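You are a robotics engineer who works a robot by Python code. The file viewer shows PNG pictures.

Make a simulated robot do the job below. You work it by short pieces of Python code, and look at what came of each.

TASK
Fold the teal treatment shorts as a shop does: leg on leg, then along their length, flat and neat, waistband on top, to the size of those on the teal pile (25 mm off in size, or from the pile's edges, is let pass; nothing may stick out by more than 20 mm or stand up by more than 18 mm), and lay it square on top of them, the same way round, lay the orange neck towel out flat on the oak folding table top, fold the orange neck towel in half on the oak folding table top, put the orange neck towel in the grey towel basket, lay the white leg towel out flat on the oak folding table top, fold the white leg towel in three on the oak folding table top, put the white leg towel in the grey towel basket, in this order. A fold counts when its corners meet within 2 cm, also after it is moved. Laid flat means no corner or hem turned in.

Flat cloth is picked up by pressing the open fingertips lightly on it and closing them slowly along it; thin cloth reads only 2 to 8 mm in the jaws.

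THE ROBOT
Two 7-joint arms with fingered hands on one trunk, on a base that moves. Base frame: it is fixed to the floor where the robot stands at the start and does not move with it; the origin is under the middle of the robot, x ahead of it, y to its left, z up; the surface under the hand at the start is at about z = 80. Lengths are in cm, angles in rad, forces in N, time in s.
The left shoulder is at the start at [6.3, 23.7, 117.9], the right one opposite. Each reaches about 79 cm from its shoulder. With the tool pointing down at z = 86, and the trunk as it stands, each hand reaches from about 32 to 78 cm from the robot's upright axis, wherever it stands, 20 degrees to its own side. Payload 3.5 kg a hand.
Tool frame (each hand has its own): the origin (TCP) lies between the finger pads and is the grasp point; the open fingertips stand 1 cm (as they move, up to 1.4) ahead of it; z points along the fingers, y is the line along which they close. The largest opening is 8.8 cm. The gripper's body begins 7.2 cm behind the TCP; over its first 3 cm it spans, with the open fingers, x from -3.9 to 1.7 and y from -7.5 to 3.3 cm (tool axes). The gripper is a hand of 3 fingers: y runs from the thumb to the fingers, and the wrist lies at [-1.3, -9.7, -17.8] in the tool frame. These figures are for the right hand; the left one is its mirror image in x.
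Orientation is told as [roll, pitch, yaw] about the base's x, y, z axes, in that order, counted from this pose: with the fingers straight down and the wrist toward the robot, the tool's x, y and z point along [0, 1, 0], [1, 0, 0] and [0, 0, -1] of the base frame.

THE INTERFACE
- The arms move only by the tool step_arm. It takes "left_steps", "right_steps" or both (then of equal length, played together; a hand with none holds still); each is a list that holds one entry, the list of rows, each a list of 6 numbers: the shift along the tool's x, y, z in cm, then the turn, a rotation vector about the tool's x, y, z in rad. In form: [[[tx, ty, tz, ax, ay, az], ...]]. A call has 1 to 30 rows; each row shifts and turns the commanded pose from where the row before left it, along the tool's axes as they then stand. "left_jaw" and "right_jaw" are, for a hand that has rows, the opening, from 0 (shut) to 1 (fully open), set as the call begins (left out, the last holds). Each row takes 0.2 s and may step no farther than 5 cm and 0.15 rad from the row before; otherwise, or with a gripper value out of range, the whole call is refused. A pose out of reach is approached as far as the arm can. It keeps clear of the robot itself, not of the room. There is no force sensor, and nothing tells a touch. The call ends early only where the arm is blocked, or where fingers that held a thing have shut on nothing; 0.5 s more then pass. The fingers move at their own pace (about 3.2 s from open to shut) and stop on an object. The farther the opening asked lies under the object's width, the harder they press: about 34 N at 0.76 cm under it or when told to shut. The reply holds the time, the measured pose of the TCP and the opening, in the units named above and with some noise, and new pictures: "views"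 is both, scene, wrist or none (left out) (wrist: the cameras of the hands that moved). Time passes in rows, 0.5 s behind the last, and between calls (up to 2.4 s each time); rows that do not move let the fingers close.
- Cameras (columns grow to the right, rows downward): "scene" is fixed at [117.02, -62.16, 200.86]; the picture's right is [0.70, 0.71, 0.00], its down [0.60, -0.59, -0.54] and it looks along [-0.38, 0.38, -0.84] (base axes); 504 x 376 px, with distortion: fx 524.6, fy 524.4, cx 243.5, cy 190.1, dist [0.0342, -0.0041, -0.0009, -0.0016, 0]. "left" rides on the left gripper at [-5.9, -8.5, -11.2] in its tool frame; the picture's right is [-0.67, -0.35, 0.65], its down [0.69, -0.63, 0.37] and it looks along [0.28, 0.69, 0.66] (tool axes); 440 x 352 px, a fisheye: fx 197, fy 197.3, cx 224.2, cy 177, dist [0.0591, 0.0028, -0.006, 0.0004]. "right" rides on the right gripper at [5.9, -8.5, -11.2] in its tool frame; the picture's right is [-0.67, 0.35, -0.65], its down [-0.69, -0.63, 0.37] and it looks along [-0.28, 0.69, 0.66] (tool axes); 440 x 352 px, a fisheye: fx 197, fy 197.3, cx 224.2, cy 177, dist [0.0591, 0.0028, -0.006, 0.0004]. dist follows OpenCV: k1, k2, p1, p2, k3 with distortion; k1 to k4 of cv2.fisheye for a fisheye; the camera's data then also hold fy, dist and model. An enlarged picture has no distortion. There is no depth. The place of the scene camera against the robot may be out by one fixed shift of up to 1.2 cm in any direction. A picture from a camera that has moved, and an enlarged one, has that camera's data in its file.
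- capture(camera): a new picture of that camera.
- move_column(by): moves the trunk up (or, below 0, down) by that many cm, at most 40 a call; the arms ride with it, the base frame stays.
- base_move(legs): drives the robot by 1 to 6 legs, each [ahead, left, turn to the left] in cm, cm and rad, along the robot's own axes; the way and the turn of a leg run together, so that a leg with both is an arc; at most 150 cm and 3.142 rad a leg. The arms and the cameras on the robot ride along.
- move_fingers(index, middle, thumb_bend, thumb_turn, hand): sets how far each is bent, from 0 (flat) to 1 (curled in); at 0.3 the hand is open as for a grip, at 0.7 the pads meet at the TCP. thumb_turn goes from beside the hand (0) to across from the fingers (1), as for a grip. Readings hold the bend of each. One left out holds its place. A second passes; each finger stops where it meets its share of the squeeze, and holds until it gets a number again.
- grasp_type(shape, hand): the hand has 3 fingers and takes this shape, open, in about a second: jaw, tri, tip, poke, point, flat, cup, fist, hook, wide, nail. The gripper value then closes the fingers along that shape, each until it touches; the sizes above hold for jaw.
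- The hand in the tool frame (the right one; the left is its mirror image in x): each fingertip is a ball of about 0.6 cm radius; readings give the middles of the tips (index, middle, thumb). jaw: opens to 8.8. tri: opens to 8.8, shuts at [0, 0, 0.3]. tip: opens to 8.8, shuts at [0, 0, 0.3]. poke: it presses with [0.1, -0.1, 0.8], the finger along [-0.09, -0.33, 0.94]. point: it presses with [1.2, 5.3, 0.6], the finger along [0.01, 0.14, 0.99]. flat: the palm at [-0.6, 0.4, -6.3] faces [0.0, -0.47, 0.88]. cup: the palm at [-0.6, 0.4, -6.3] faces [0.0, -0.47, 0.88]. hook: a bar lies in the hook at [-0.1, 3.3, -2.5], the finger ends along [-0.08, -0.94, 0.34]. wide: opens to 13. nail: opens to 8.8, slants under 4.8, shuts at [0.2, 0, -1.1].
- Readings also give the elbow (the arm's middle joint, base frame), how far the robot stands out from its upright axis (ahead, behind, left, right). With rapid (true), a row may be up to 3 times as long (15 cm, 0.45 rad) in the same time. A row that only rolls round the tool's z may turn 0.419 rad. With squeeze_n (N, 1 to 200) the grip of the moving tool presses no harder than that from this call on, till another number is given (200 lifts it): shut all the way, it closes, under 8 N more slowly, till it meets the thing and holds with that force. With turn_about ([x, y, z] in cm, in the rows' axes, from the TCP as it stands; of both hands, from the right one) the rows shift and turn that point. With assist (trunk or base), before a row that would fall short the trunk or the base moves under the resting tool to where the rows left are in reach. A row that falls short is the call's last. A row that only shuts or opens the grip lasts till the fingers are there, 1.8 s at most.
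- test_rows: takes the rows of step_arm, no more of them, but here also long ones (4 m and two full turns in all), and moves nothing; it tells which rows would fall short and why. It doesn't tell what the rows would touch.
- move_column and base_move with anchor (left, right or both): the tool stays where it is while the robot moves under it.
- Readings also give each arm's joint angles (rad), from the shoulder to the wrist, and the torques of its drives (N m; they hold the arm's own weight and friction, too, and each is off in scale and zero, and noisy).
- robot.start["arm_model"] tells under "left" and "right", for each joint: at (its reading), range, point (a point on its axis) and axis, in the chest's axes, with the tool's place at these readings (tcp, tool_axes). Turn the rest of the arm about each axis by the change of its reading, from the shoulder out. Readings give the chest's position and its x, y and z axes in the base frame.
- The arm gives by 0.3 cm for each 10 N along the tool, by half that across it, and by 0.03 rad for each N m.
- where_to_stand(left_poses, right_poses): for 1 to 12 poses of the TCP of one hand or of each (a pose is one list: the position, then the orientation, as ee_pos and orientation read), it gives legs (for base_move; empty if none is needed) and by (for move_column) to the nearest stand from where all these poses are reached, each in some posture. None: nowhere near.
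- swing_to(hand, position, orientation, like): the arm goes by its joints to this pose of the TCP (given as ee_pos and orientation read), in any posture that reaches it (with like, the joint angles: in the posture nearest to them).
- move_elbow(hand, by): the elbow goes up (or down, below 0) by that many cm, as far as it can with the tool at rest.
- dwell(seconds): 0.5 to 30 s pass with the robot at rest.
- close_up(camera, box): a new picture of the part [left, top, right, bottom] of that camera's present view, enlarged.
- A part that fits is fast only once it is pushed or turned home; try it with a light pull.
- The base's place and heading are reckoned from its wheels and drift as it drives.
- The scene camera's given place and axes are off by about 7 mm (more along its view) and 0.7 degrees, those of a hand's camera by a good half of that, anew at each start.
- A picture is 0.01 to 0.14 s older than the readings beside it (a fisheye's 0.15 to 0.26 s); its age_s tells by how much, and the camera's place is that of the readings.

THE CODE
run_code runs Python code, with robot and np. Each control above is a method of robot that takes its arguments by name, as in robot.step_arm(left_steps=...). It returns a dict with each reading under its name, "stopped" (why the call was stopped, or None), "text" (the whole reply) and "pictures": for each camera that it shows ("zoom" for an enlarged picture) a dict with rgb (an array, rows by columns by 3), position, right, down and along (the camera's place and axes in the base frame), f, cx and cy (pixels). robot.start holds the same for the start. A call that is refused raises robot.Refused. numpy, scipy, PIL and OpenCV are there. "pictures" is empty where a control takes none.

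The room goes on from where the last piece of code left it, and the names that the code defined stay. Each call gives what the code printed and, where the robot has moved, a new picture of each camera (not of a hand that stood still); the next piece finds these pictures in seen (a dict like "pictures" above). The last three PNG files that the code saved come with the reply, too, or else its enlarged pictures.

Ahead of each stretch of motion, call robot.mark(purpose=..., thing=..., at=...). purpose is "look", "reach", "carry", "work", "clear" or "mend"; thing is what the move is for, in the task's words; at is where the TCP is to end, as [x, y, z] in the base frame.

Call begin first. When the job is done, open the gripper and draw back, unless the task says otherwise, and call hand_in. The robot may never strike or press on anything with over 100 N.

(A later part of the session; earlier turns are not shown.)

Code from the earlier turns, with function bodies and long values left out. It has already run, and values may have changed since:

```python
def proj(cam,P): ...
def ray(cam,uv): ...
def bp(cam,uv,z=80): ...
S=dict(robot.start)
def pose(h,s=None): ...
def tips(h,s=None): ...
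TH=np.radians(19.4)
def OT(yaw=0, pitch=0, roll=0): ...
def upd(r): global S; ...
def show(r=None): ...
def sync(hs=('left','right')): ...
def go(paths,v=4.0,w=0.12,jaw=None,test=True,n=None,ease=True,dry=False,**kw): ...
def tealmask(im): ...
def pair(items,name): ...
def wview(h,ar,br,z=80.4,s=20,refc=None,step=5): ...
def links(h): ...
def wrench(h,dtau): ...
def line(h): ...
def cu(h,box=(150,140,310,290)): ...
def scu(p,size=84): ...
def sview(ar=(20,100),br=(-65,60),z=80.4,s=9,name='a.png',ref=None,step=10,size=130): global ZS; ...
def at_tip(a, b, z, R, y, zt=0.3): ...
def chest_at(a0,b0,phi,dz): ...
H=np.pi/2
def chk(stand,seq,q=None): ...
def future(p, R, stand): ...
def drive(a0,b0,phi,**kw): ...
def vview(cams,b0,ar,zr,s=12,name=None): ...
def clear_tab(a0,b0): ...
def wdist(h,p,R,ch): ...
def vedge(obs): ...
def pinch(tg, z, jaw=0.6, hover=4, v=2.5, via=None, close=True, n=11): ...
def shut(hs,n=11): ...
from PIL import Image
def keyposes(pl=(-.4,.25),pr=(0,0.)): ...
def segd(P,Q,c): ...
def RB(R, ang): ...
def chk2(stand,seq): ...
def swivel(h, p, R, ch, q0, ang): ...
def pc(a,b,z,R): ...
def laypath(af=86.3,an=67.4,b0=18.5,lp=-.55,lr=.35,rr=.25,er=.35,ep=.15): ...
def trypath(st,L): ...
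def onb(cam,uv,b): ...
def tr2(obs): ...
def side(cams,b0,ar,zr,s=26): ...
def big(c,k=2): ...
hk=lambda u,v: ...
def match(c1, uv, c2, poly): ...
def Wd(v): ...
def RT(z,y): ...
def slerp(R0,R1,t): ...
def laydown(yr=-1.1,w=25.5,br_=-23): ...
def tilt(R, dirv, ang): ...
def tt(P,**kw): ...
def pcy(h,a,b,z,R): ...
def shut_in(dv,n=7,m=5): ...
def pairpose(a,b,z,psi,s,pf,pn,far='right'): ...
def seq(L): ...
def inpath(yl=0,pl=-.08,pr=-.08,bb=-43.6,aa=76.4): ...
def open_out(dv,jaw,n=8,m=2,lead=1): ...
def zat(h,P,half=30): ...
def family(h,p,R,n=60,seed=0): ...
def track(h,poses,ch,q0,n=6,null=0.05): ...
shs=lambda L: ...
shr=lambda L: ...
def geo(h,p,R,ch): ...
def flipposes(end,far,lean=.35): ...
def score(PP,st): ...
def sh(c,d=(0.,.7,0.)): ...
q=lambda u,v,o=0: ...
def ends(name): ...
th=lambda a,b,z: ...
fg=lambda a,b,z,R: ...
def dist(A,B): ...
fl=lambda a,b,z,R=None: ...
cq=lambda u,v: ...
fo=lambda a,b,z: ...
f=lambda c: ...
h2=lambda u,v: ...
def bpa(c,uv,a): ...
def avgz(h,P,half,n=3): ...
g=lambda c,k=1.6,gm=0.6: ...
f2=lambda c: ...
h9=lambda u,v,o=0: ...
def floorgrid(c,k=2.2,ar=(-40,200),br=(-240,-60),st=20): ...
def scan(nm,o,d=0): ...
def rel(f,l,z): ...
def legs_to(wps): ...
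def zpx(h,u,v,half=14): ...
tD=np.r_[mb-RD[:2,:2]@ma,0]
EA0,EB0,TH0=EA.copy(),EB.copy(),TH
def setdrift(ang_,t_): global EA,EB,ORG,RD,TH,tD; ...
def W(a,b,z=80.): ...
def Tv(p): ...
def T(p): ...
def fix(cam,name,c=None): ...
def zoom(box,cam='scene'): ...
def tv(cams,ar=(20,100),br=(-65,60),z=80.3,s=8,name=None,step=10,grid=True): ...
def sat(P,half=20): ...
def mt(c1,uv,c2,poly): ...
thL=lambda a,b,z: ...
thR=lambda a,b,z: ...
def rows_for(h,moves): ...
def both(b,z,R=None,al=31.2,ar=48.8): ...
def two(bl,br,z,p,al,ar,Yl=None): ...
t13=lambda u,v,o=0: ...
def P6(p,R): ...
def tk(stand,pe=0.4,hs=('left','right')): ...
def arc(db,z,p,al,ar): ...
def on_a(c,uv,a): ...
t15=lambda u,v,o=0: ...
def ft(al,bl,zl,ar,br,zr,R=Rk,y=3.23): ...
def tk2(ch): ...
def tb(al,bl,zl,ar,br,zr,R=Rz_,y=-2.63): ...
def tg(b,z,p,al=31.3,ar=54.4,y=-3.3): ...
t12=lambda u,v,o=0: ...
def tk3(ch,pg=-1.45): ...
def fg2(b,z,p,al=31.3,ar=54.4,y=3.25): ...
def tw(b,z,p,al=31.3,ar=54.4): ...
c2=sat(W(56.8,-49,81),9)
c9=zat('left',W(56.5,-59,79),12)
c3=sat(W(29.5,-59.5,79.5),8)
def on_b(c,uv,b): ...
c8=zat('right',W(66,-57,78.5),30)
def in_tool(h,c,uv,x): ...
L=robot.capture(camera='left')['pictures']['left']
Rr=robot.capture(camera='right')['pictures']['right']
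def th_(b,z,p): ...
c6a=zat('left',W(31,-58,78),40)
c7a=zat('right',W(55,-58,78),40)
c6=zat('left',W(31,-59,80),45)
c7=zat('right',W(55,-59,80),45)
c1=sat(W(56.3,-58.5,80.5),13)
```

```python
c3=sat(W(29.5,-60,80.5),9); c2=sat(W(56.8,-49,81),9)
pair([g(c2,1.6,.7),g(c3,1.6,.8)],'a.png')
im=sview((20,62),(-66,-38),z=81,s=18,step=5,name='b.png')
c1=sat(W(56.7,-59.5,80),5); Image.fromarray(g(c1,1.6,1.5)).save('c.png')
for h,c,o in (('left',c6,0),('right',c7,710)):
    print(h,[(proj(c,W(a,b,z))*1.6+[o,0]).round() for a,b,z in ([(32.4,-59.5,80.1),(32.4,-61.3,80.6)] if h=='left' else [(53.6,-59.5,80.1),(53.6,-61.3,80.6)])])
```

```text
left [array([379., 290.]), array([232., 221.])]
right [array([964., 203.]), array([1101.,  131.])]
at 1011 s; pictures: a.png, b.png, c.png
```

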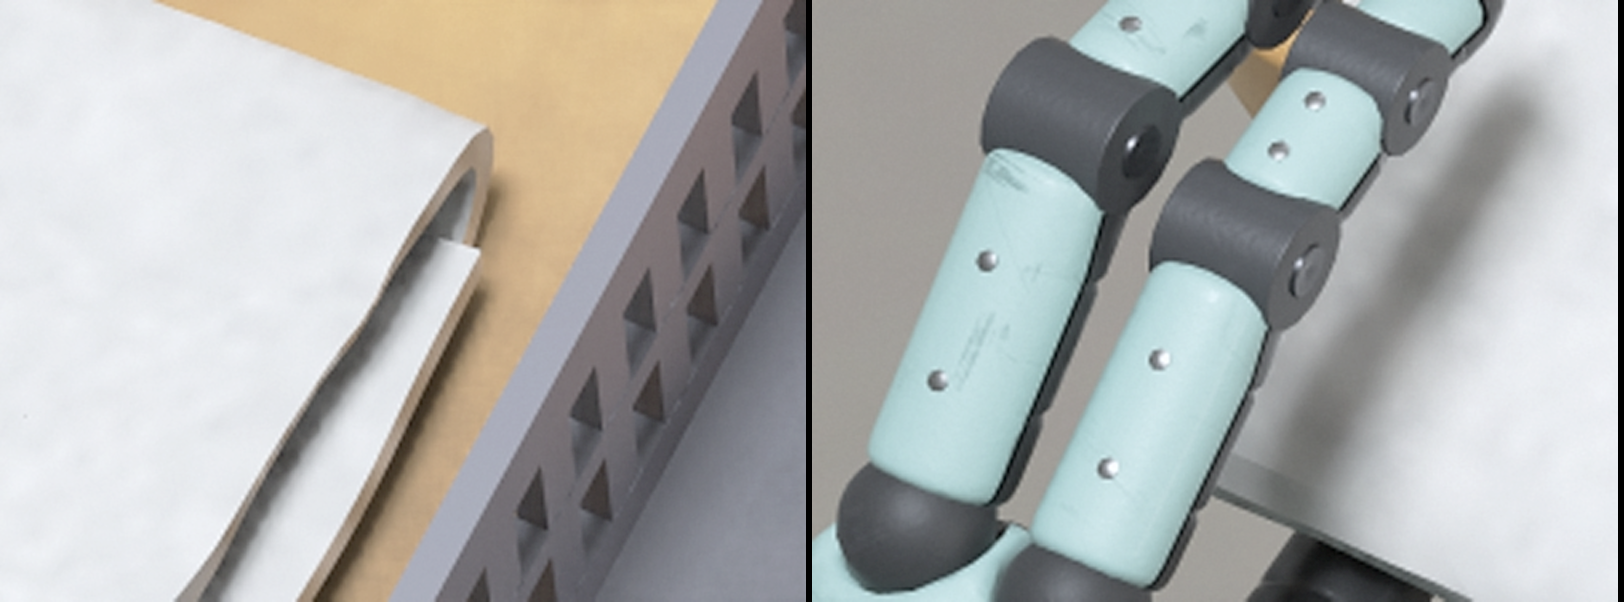

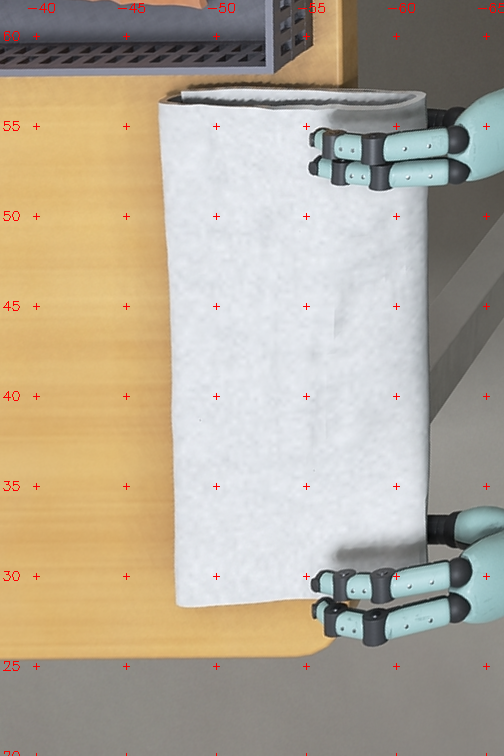

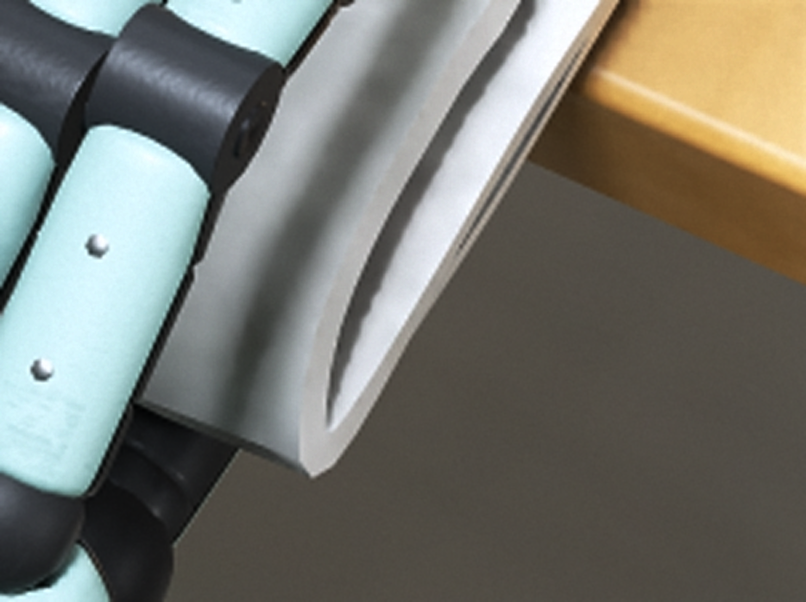

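```python
a={}
for h in ('left','right'):
    a[h+'_steps']=[rows_for(h,[((0,0,0),1),((0,0,-1.7),8),((0,0,0),2)])]; a[h+'_jaw']=0.0
r=upd(robot.step_arm(**a)); print(r['stopped'])
for h in ('left','right'): print(line(h),S[h+'_grip_width'],S[h+'_fingertips'])
c6=zat('left',W(31,-59,80.5),45); c7=zat('right',W(55,-59,80.5),45)
pair([g(c6,1.6,.6),g(c7,1.6,.6)],'c.png')
c1=sat(W(56.3,-58.5,80.8),11); Image.fromarray(g(c1,1.6,.9)).save('a.png')
go(seq([tw(-58,85,-1.15,31.4,54.6),tw(-57,91,-0.7,31.4,54.6),tw(-55,97,-0.4,31.4,54.6),tw(-52,102,-0.3,31.4,54.6)]),dry=True)
```

```text
None
l z 81.16 dz 0.15 a 31.38 b -58.34 tq [6.34, 0.86, 2.02, 3.93, -0.27, -0.34, 0.12] tipz [81.45 81.43 79.84] 0.0 [[-0.65, 0.32, 0.42], [0.71, 0.3, 0.39], [-0.13, -1.29, 0.46]]
r z 81.09 dz 0.08 a 54.58 b -58.42 tq [5.36, 1.14, 1.9, 3.88, -0.09, -0.04, 0.0] tipz [81.47 81.34 79.7 ] 0.0 [[0.62, 0.41, 0.41], [-0.92, 0.28, 0.37], [0.0, -1.36, 0.43]]
TEST 13 every row is in reach
left fingertips at the last pose, as now bent (base frame): [[46.8, -37.0, 101.9], [45.5, -37.6, 101.9], [46.9, -38.6, 101.4]]
right fingertips at the last pose, as now bent (base frame): [[67.3, -28.8, 101.8], [68.7, -28.4, 101.8], [68.4, -30.1, 101.3]]
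at 1016 s; pictures: scene, right, left, c.png, a.png
```

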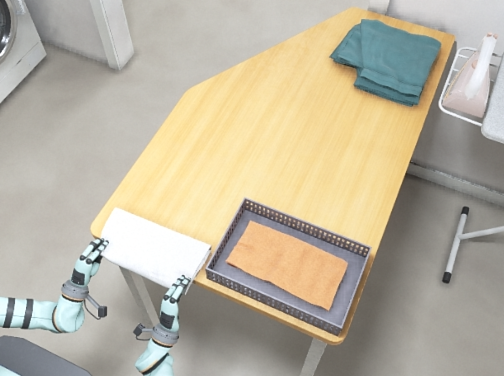

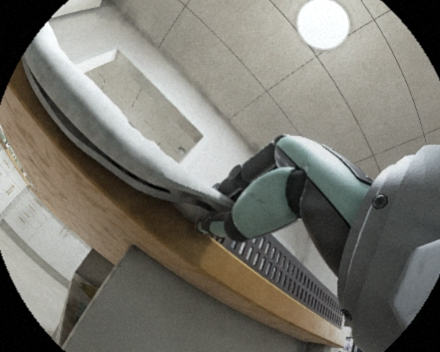

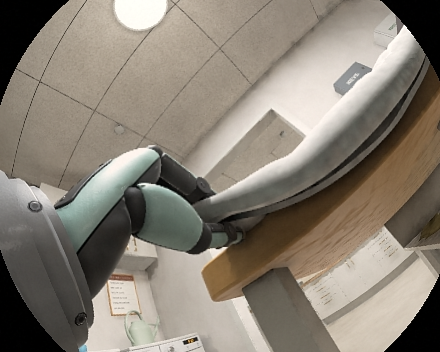

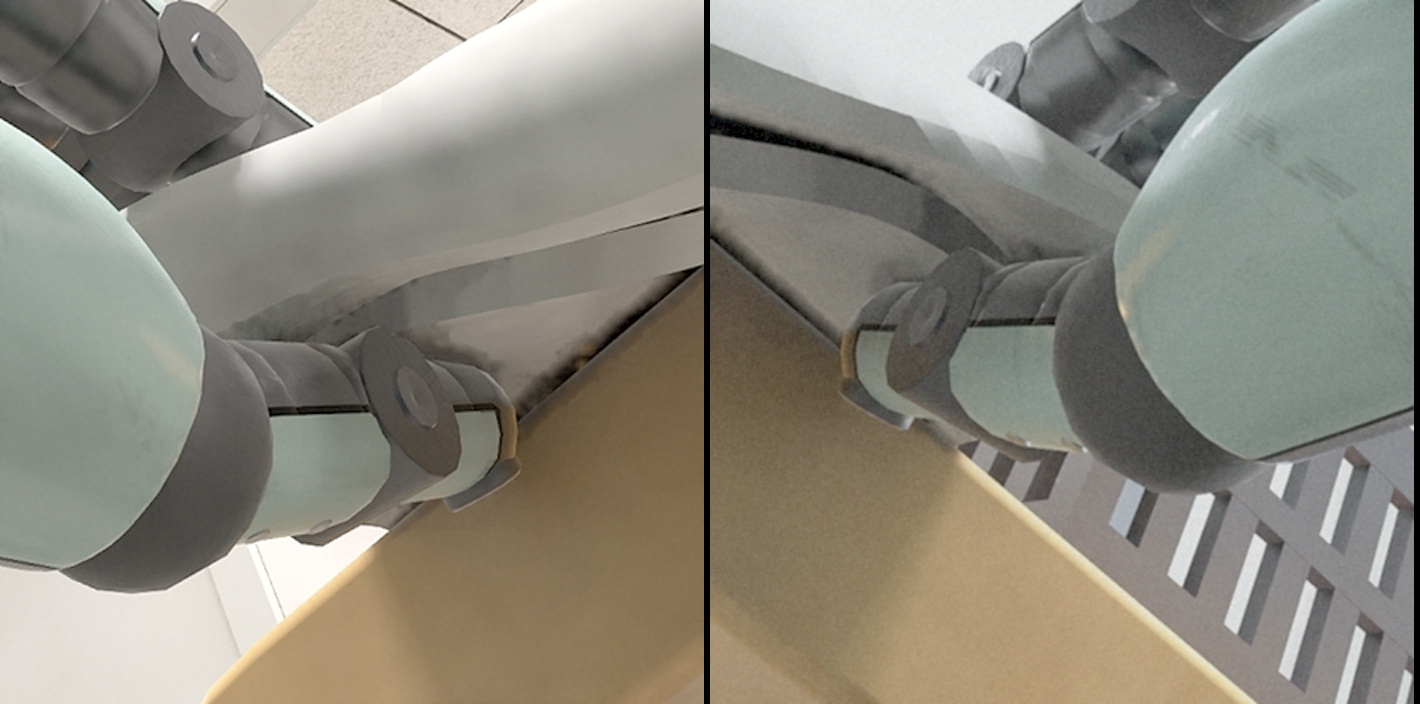

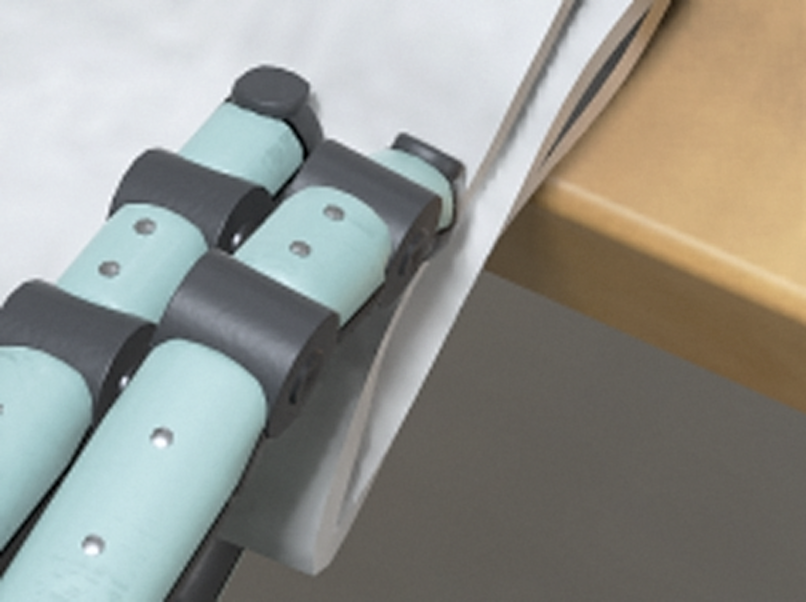

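```python
robot.mark(purpose='carry',thing='white leg towel',at=W(75.7,-45.5,84.3).tolist())
sync()
t2=lambda b,z,p: tw(b,z,p,31.4,54.6)
r=go(seq([t2(-58.2,85,-1.15),t2(-57.3,91,-0.65),t2(-53.5,97.5,-0.3),t2(-48,101,-0.2)]),v=2.0,w=0.13)
show()
L=robot.capture(camera='left')['pictures']['left']; Rr=robot.capture(camera='right')['pictures']['right']
pair([g(L,1.8,.8),g(Rr,1.8,.8)],'b.png')
c=sat(W(43,-48,95),55); Image.fromarray(big(c,1.8)).save('c.png')
```

```text
left T [ 31.38 -48.11 100.97] rpy [-0.002 -0.204  1.578] w 0.0 q [0.91, 0.25, -0.32, 1.87, 0.84, -2.17, 1.34] elb [ 15. -76.  97.]
right T [ 54.59 -47.93 101.02] rpy [-0.003 -0.202  1.571] w 0.0 q [0.84, 0.22, -0.17, 1.92, 0.81, -2.17, 1.18] elb [ 67. -77.  96.]
t 1020.9 base [  41.1 -105.1] 90.3 chest [74.52, -82.46, 116.38] pitch 0.126 travel [-24.1, 21.4] stopped None
at 1021 s; pictures: scene, right, left, b.png, c.png
```

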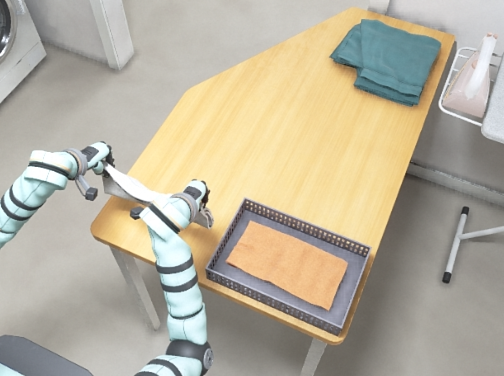

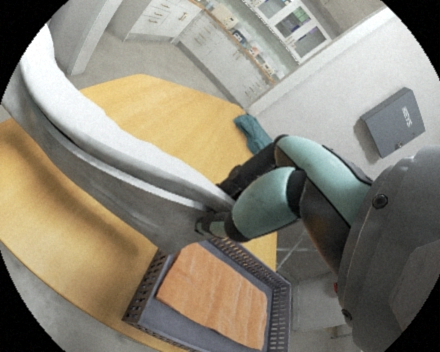

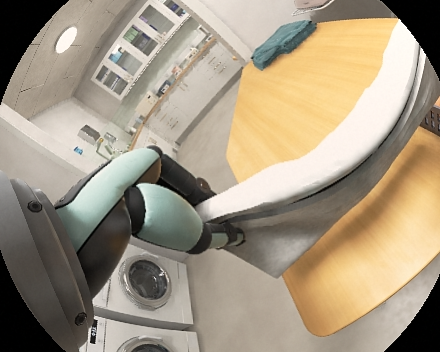

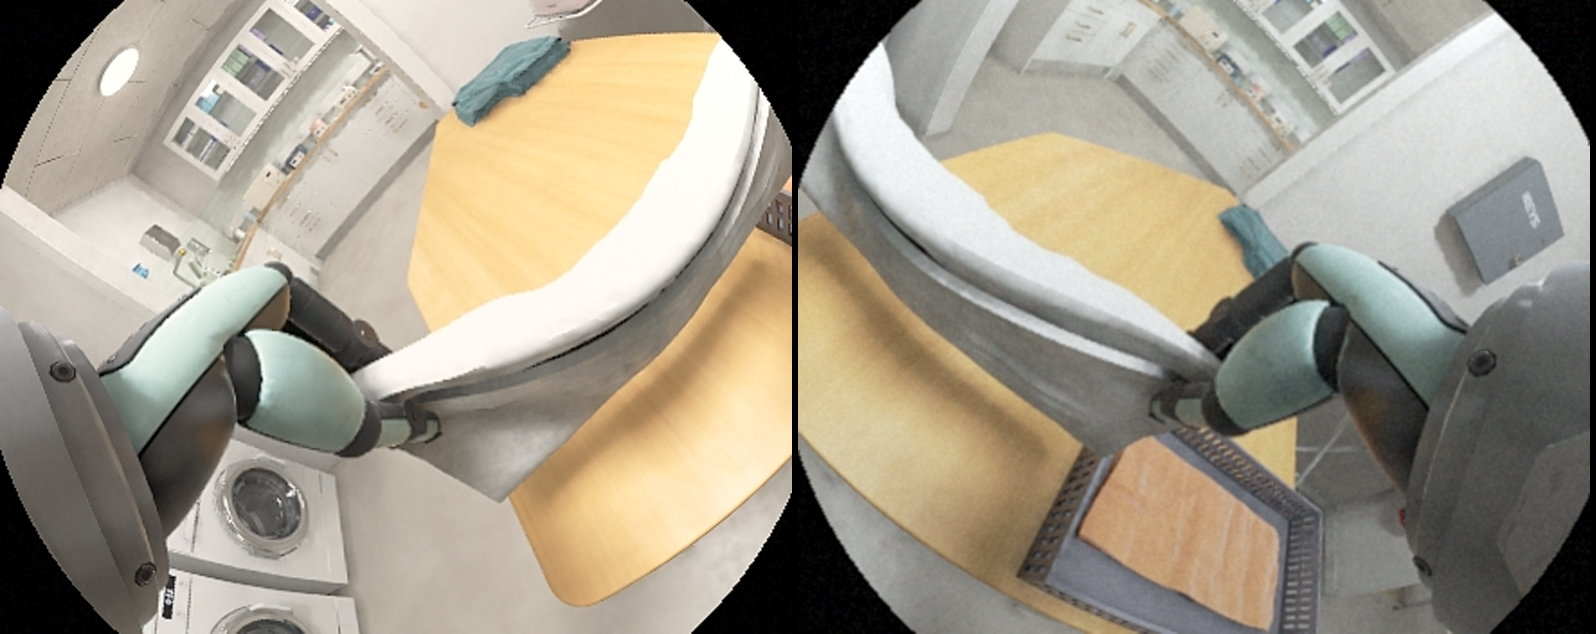

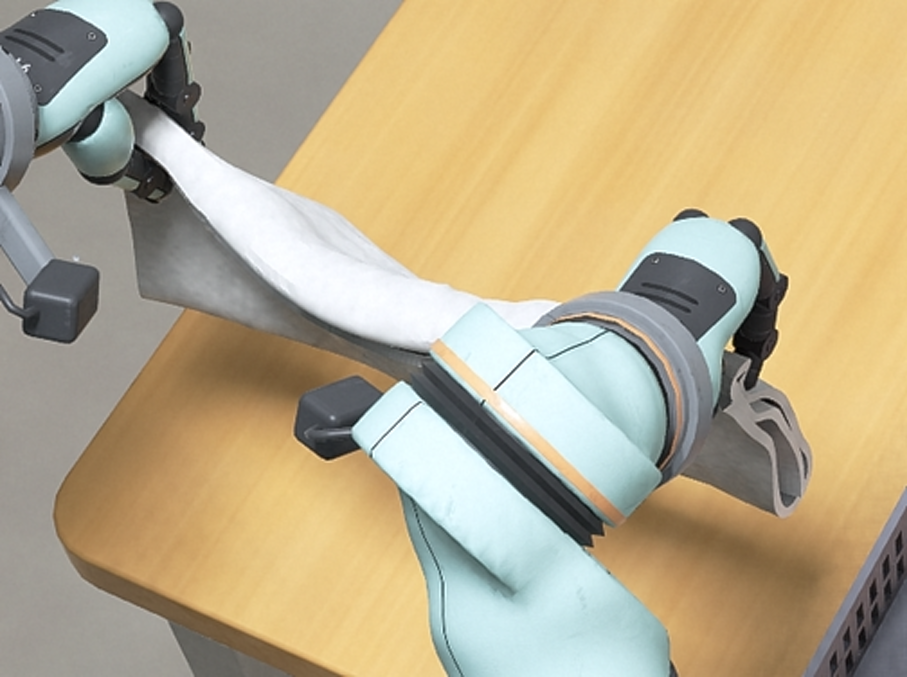

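```python
lg=legs_to([(73.8,-104.5,90.2)]); print(lg)
r=upd(robot.base_move(legs=lg)); print(r['stopped']); sync(); show()
print([T(p).round(1) for p in tips('left')],[T(p).round(1) for p in tips('right')])
a=wview('left',(54,98),(-62,-26),z=86.35,s=14); b=wview('right',(54,98),(-62,-26),z=86.35,s=14); im=sview((54,98),(-62,-26),z=86.35,s=14,step=5,name=None)
pair([a,b,im],'c.png')
```

```text
[[0.4948932925016707, -32.666897933122534, -0.0024774760651258276]]
None
left T [ 64.72 -47.41 100.96] rpy [ 0.    -0.204  1.576] w 0.0 q [0.91, 0.25, -0.32, 1.87, 0.84, -2.17, 1.34] elb [ 48. -75.  97.]
right T [ 87.89 -47.28 100.98] rpy [ 0.002 -0.199  1.569] w 0.0 q [0.84, 0.22, -0.17, 1.91, 0.82, -2.18, 1.18] elb [100. -76.  96.]
t 1023.9 base [  74.6 -104.3] 90.2 chest [105.28, -69.61, 116.37] pitch 0.126 travel [-24.0, 21.4] stopped None
[array([ 65.3, -47.2, 100.6]), array([ 63.9, -47.3, 100.7]), array([ 64.7, -48.7, 100.3])] [array([ 87.3, -47. , 100.7]), array([ 88.8, -47.1, 100.7]), array([ 87.9, -48.6, 100.4])]
at 1024 s; pictures: scene, right, left, c.png
```

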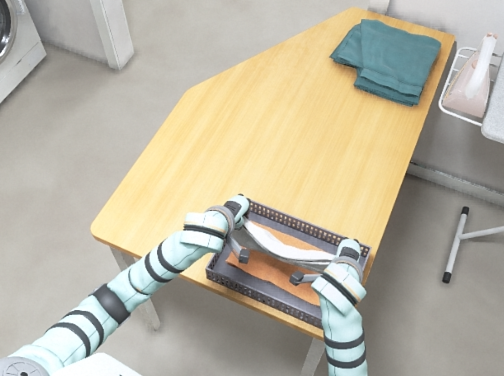

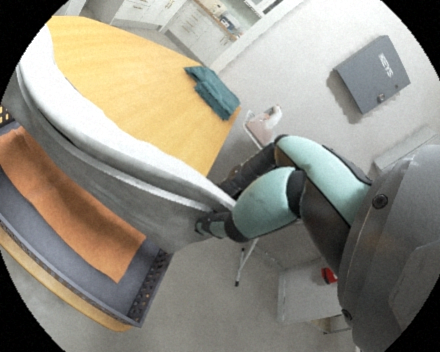

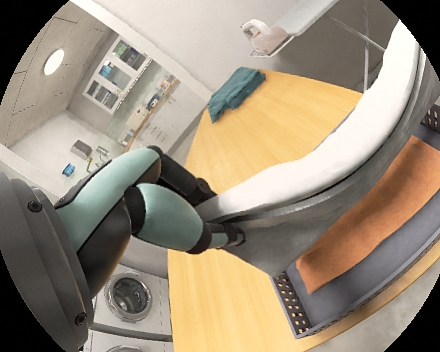

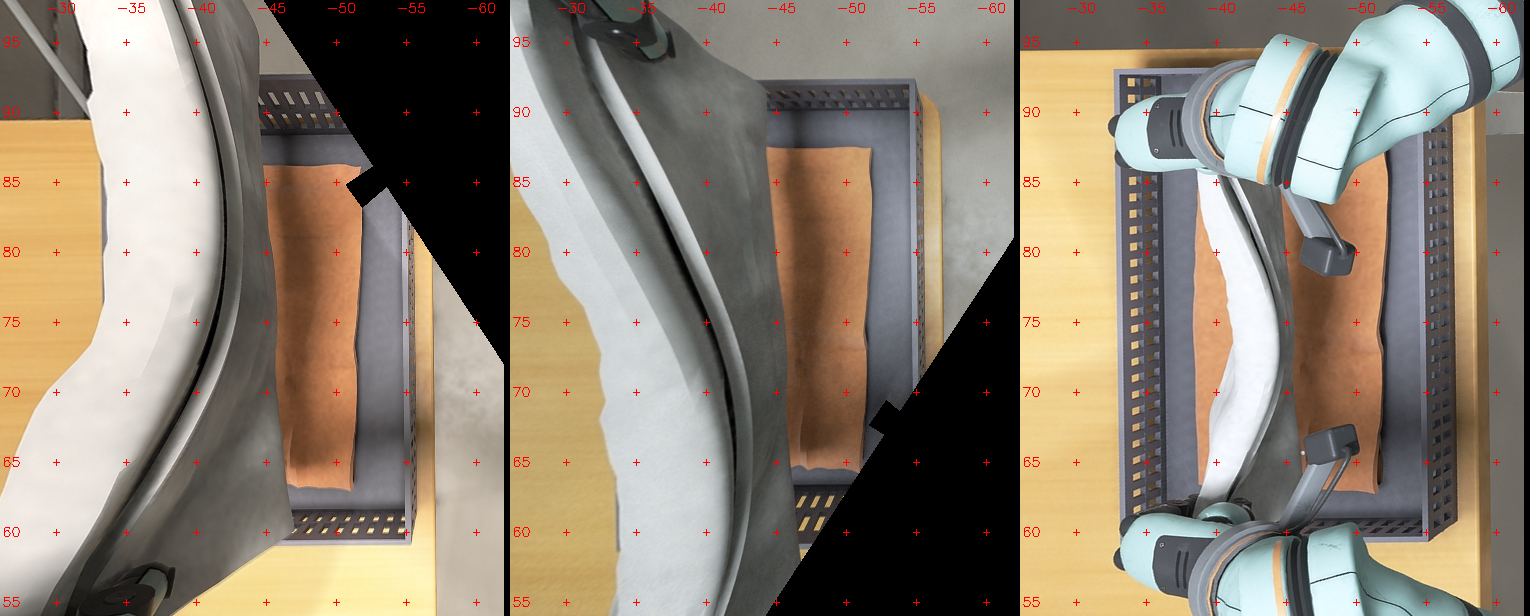

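```python
setdrift(TH-TH0,tD+Wd((-0.4,-0.05,0))); sync(); show()
Rb=OT(H,-0.15)
def lb(bl,br,z,al=63.75,ar=87.5,R=None,dz=0.2): 
    R=Rb if R is None else R
    return {'left':(W(al,bl,z),R),'right':(W(ar,br,z+dz),R)}
r=go(seq([lb(-40,-40.6,99.8,64.0,87.6),lb(-36.7,-37.7,95.0)]),v=2.0)
show()
a=wview('left',(54,98),(-56,-26),z=83,s=16); b=wview('right',(54,98),(-56,-26),z=83,s=16); im=sview((54,98),(-56,-26),z=83,s=16,step=5,name=None)
pair([a,b,im],'c.png')
c=zoom([205,175,385,310]); Image.fromarray(big(c,2)).save('a.png')
```

```text
left T [ 65.12 -47.36 100.96] rpy [ 0.    -0.204  1.576] w 0.0 q [0.91, 0.25, -0.32, 1.87, 0.84, -2.17, 1.34] elb [ 48. -75.  97.]
right T [ 88.29 -47.23 100.98] rpy [ 0.002 -0.199  1.569] w 0.0 q [0.84, 0.22, -0.17, 1.91, 0.82, -2.18, 1.18] elb [101. -76.  96.]
t 1023.9 base [  75.  -104.3] 90.2 chest [105.28, -69.61, 116.37] pitch 0.126 travel [-24.0, 21.4] stopped None
left T [ 63.72 -36.72  95.15] rpy [-0.    -0.148  1.573] w 0.0 q [1.07, 0.3, -0.39, 1.29, 0.7, -1.6, 1.06] elb [ 48. -72. 102.]
right T [ 87.42 -37.71  95.28] rpy [ 0.    -0.154  1.571] w 0.0 q [0.99, 0.28, -0.26, 1.4, 0.66, -1.67, 0.99] elb [101. -73.  99.]
t 1027.2 base [  75.  -104.2] 90.2 chest [105.15, -69.61, 116.38] pitch 0.127 travel [-24.0, 21.4] stopped None
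at 1027 s; pictures: scene, right, left, c.png, a.png
```

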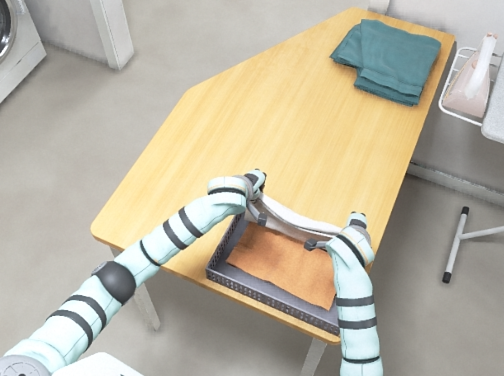

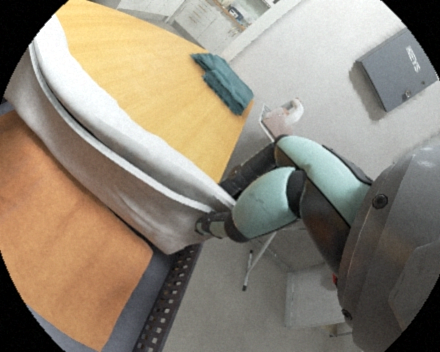

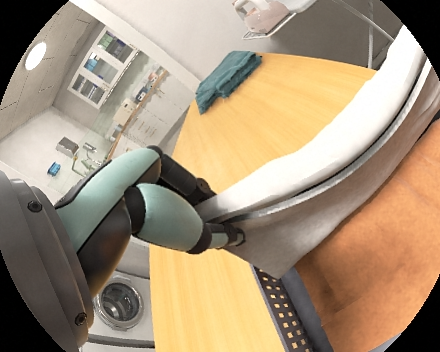

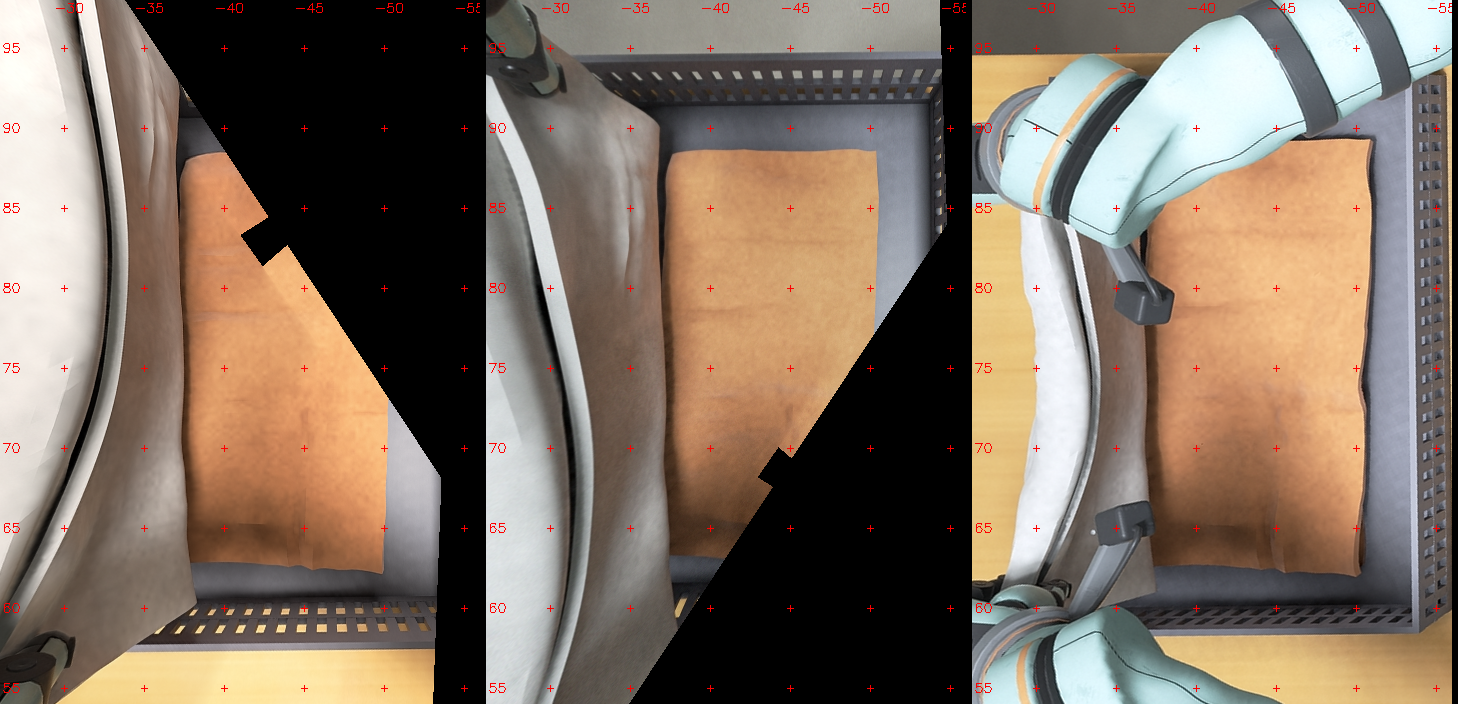

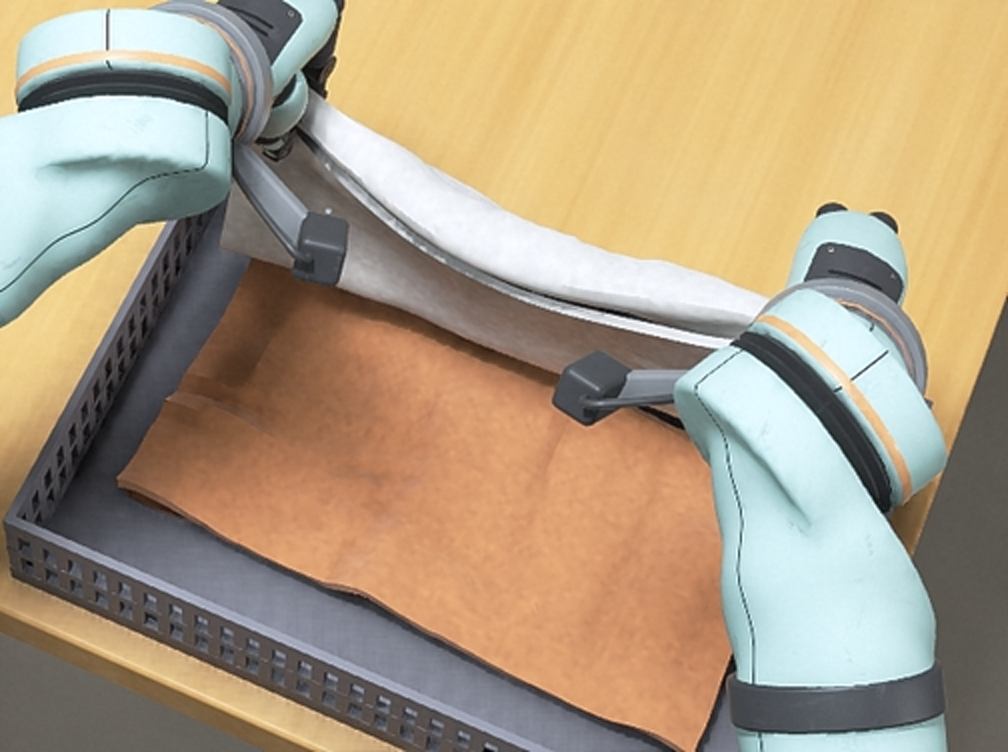

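```python
r=go(seq([lb(-37.1,-37.9,93.0,dz=.6),lb(-39.3,-39.9,91.6,dz=.6),lb(-41.7,-42.1,90.0,dz=.5),lb(-43.4,-43.7,88.2,dz=.3),lb(-44.6,-44.8,86.4,dz=.1),lb(-45.5,-45.6,84.7,dz=0)]),v=1.1)
show()
a=wview('left',(54,98),(-56,-26),z=83,s=16); b=wview('right',(54,98),(-56,-26),z=83,s=16); im=sview((54,98),(-56,-26),z=83,s=16,step=5,name=None)
pair([a,b,im],'c.png')
c=zoom([205,190,385,325]); Image.fromarray(big(c,2)).save('a.png')
L=robot.capture(camera='left')['pictures']['left']; Rr=robot.capture(camera='right')['pictures']['right']
pair([g(L,1.8,.8),g(Rr,1.8,.8)],'b.png')
```

```text
left T [ 63.7  -45.52  84.78] rpy [-0.    -0.148  1.573] w 0.0 q [0.72, 0.33, -0.5, 1.61, 0.54, -1.57, 1.18] elb [ 45. -80.  94.]
right T [ 87.4  -45.63  84.7 ] rpy [ 0.    -0.154  1.571] w 0.0 q [0.65, 0.29, -0.39, 1.65, 0.5, -1.57, 1.06] elb [104. -81.  92.]
t 1031.0 base [  75.  -104.2] 90.2 chest [105.19, -69.7, 116.34] pitch 0.126 travel [-24.0, 21.4] stopped None
at 1031 s; pictures: scene, right, left, c.png, a.png, b.png
```

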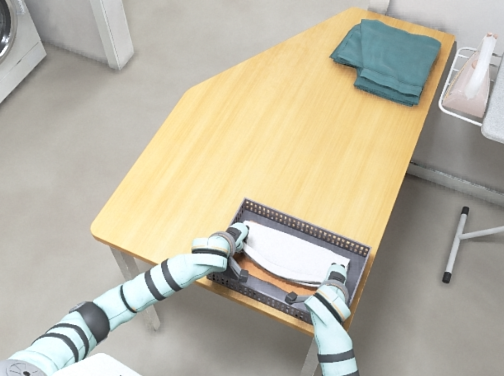

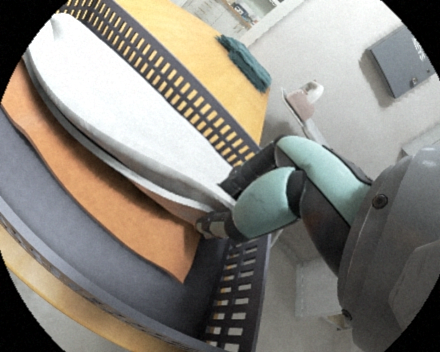

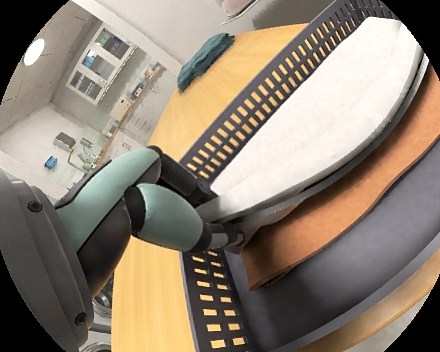

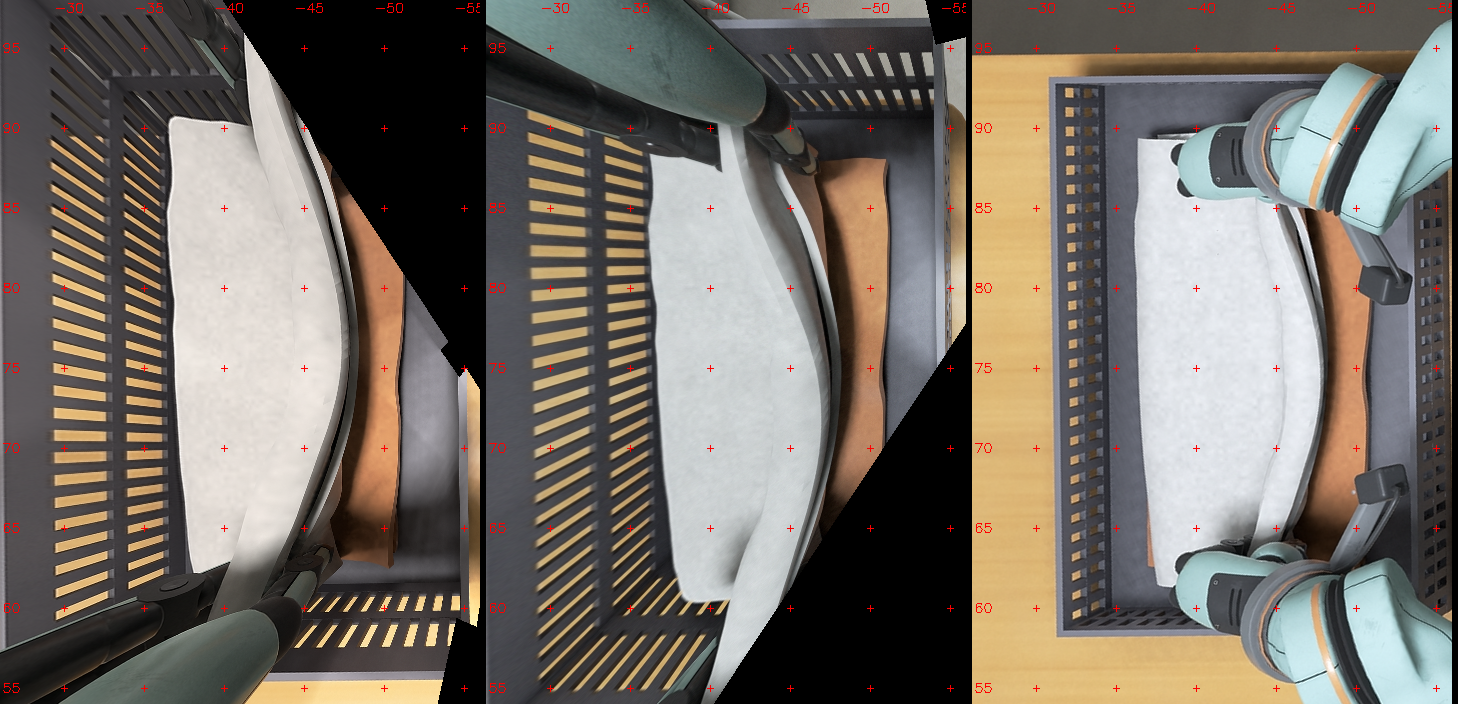

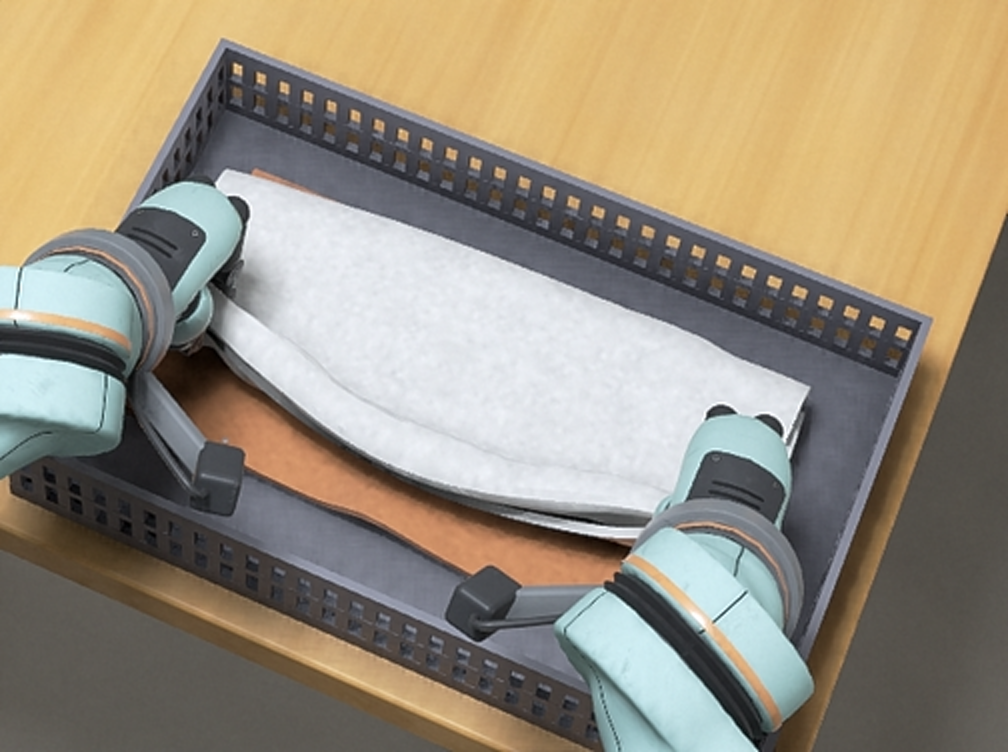

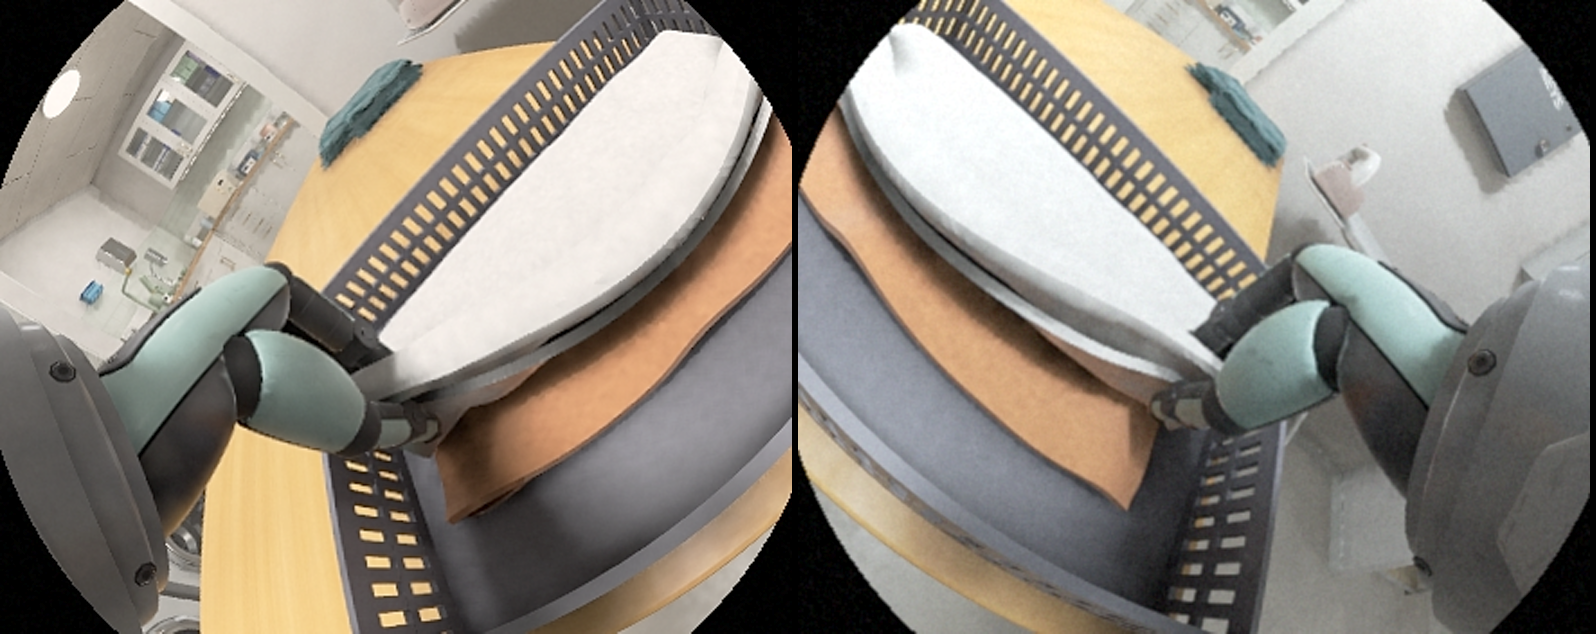

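```python
robot.mark(purpose='clear',thing='white leg towel',at=W(75.6,-49.4,86.5).tolist())
a={}
for h in ('left','right'):
    a[h+'_steps']=[rows_for(h,[((0,0,0),1),((0,-1.4,0.2),6),((0,-2.3,0.7),4),((0,0,1.0),2)])]; a[h+'_jaw']=0.55
r=upd(robot.step_arm(**a)); print(r['stopped'])
show(); print([T(p).round(1) for p in tips('left')],[T(p).round(1) for p in tips('right')])
a=wview('left',(54,98),(-56,-26),z=82.5,s=16); b=wview('right',(54,98),(-56,-26),z=82.5,s=16); im=sview((54,98),(-56,-26),z=82.5,s=16,step=5,name=None)
pair([a,b,im],'c.png')
c=zoom([205,190,385,325]); Image.fromarray(big(c,2)).save('a.png')
L=robot.capture(camera='left')['pictures']['left']; Rr=robot.capture(camera='right')['pictures']['right']
pair([g(L,1.8,.8),g(Rr,1.8,.8)],'b.png')
```

```text
None
left T [ 63.75 -49.25  86.7 ] rpy [-0.002 -0.147  1.573] w 4.86 q [0.64, 0.32, -0.48, 1.8, 0.58, -1.74, 1.23] elb [ 45. -81.  92.]
right T [ 87.42 -49.32  86.61] rpy [-0.    -0.152  1.571] w 4.9 q [0.57, 0.28, -0.37, 1.84, 0.55, -1.73, 1.11] elb [104. -83.  91.]
t 1034.8 base [  75.  -104.2] 90.2 chest [105.19, -69.71, 116.36] pitch 0.126 travel [-24.0, 21.4] stopped None
[array([ 64.3, -46.2,  86.7]), array([ 62.8, -46.1,  86.9]), array([ 63.8, -52.2,  86. ])] [array([ 87. , -46.3,  86.6]), array([ 88.2, -46.3,  86.8]), array([ 87.4, -52.3,  85.9])]
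at 1035 s; pictures: scene, right, left, c.png, a.png, b.png
```

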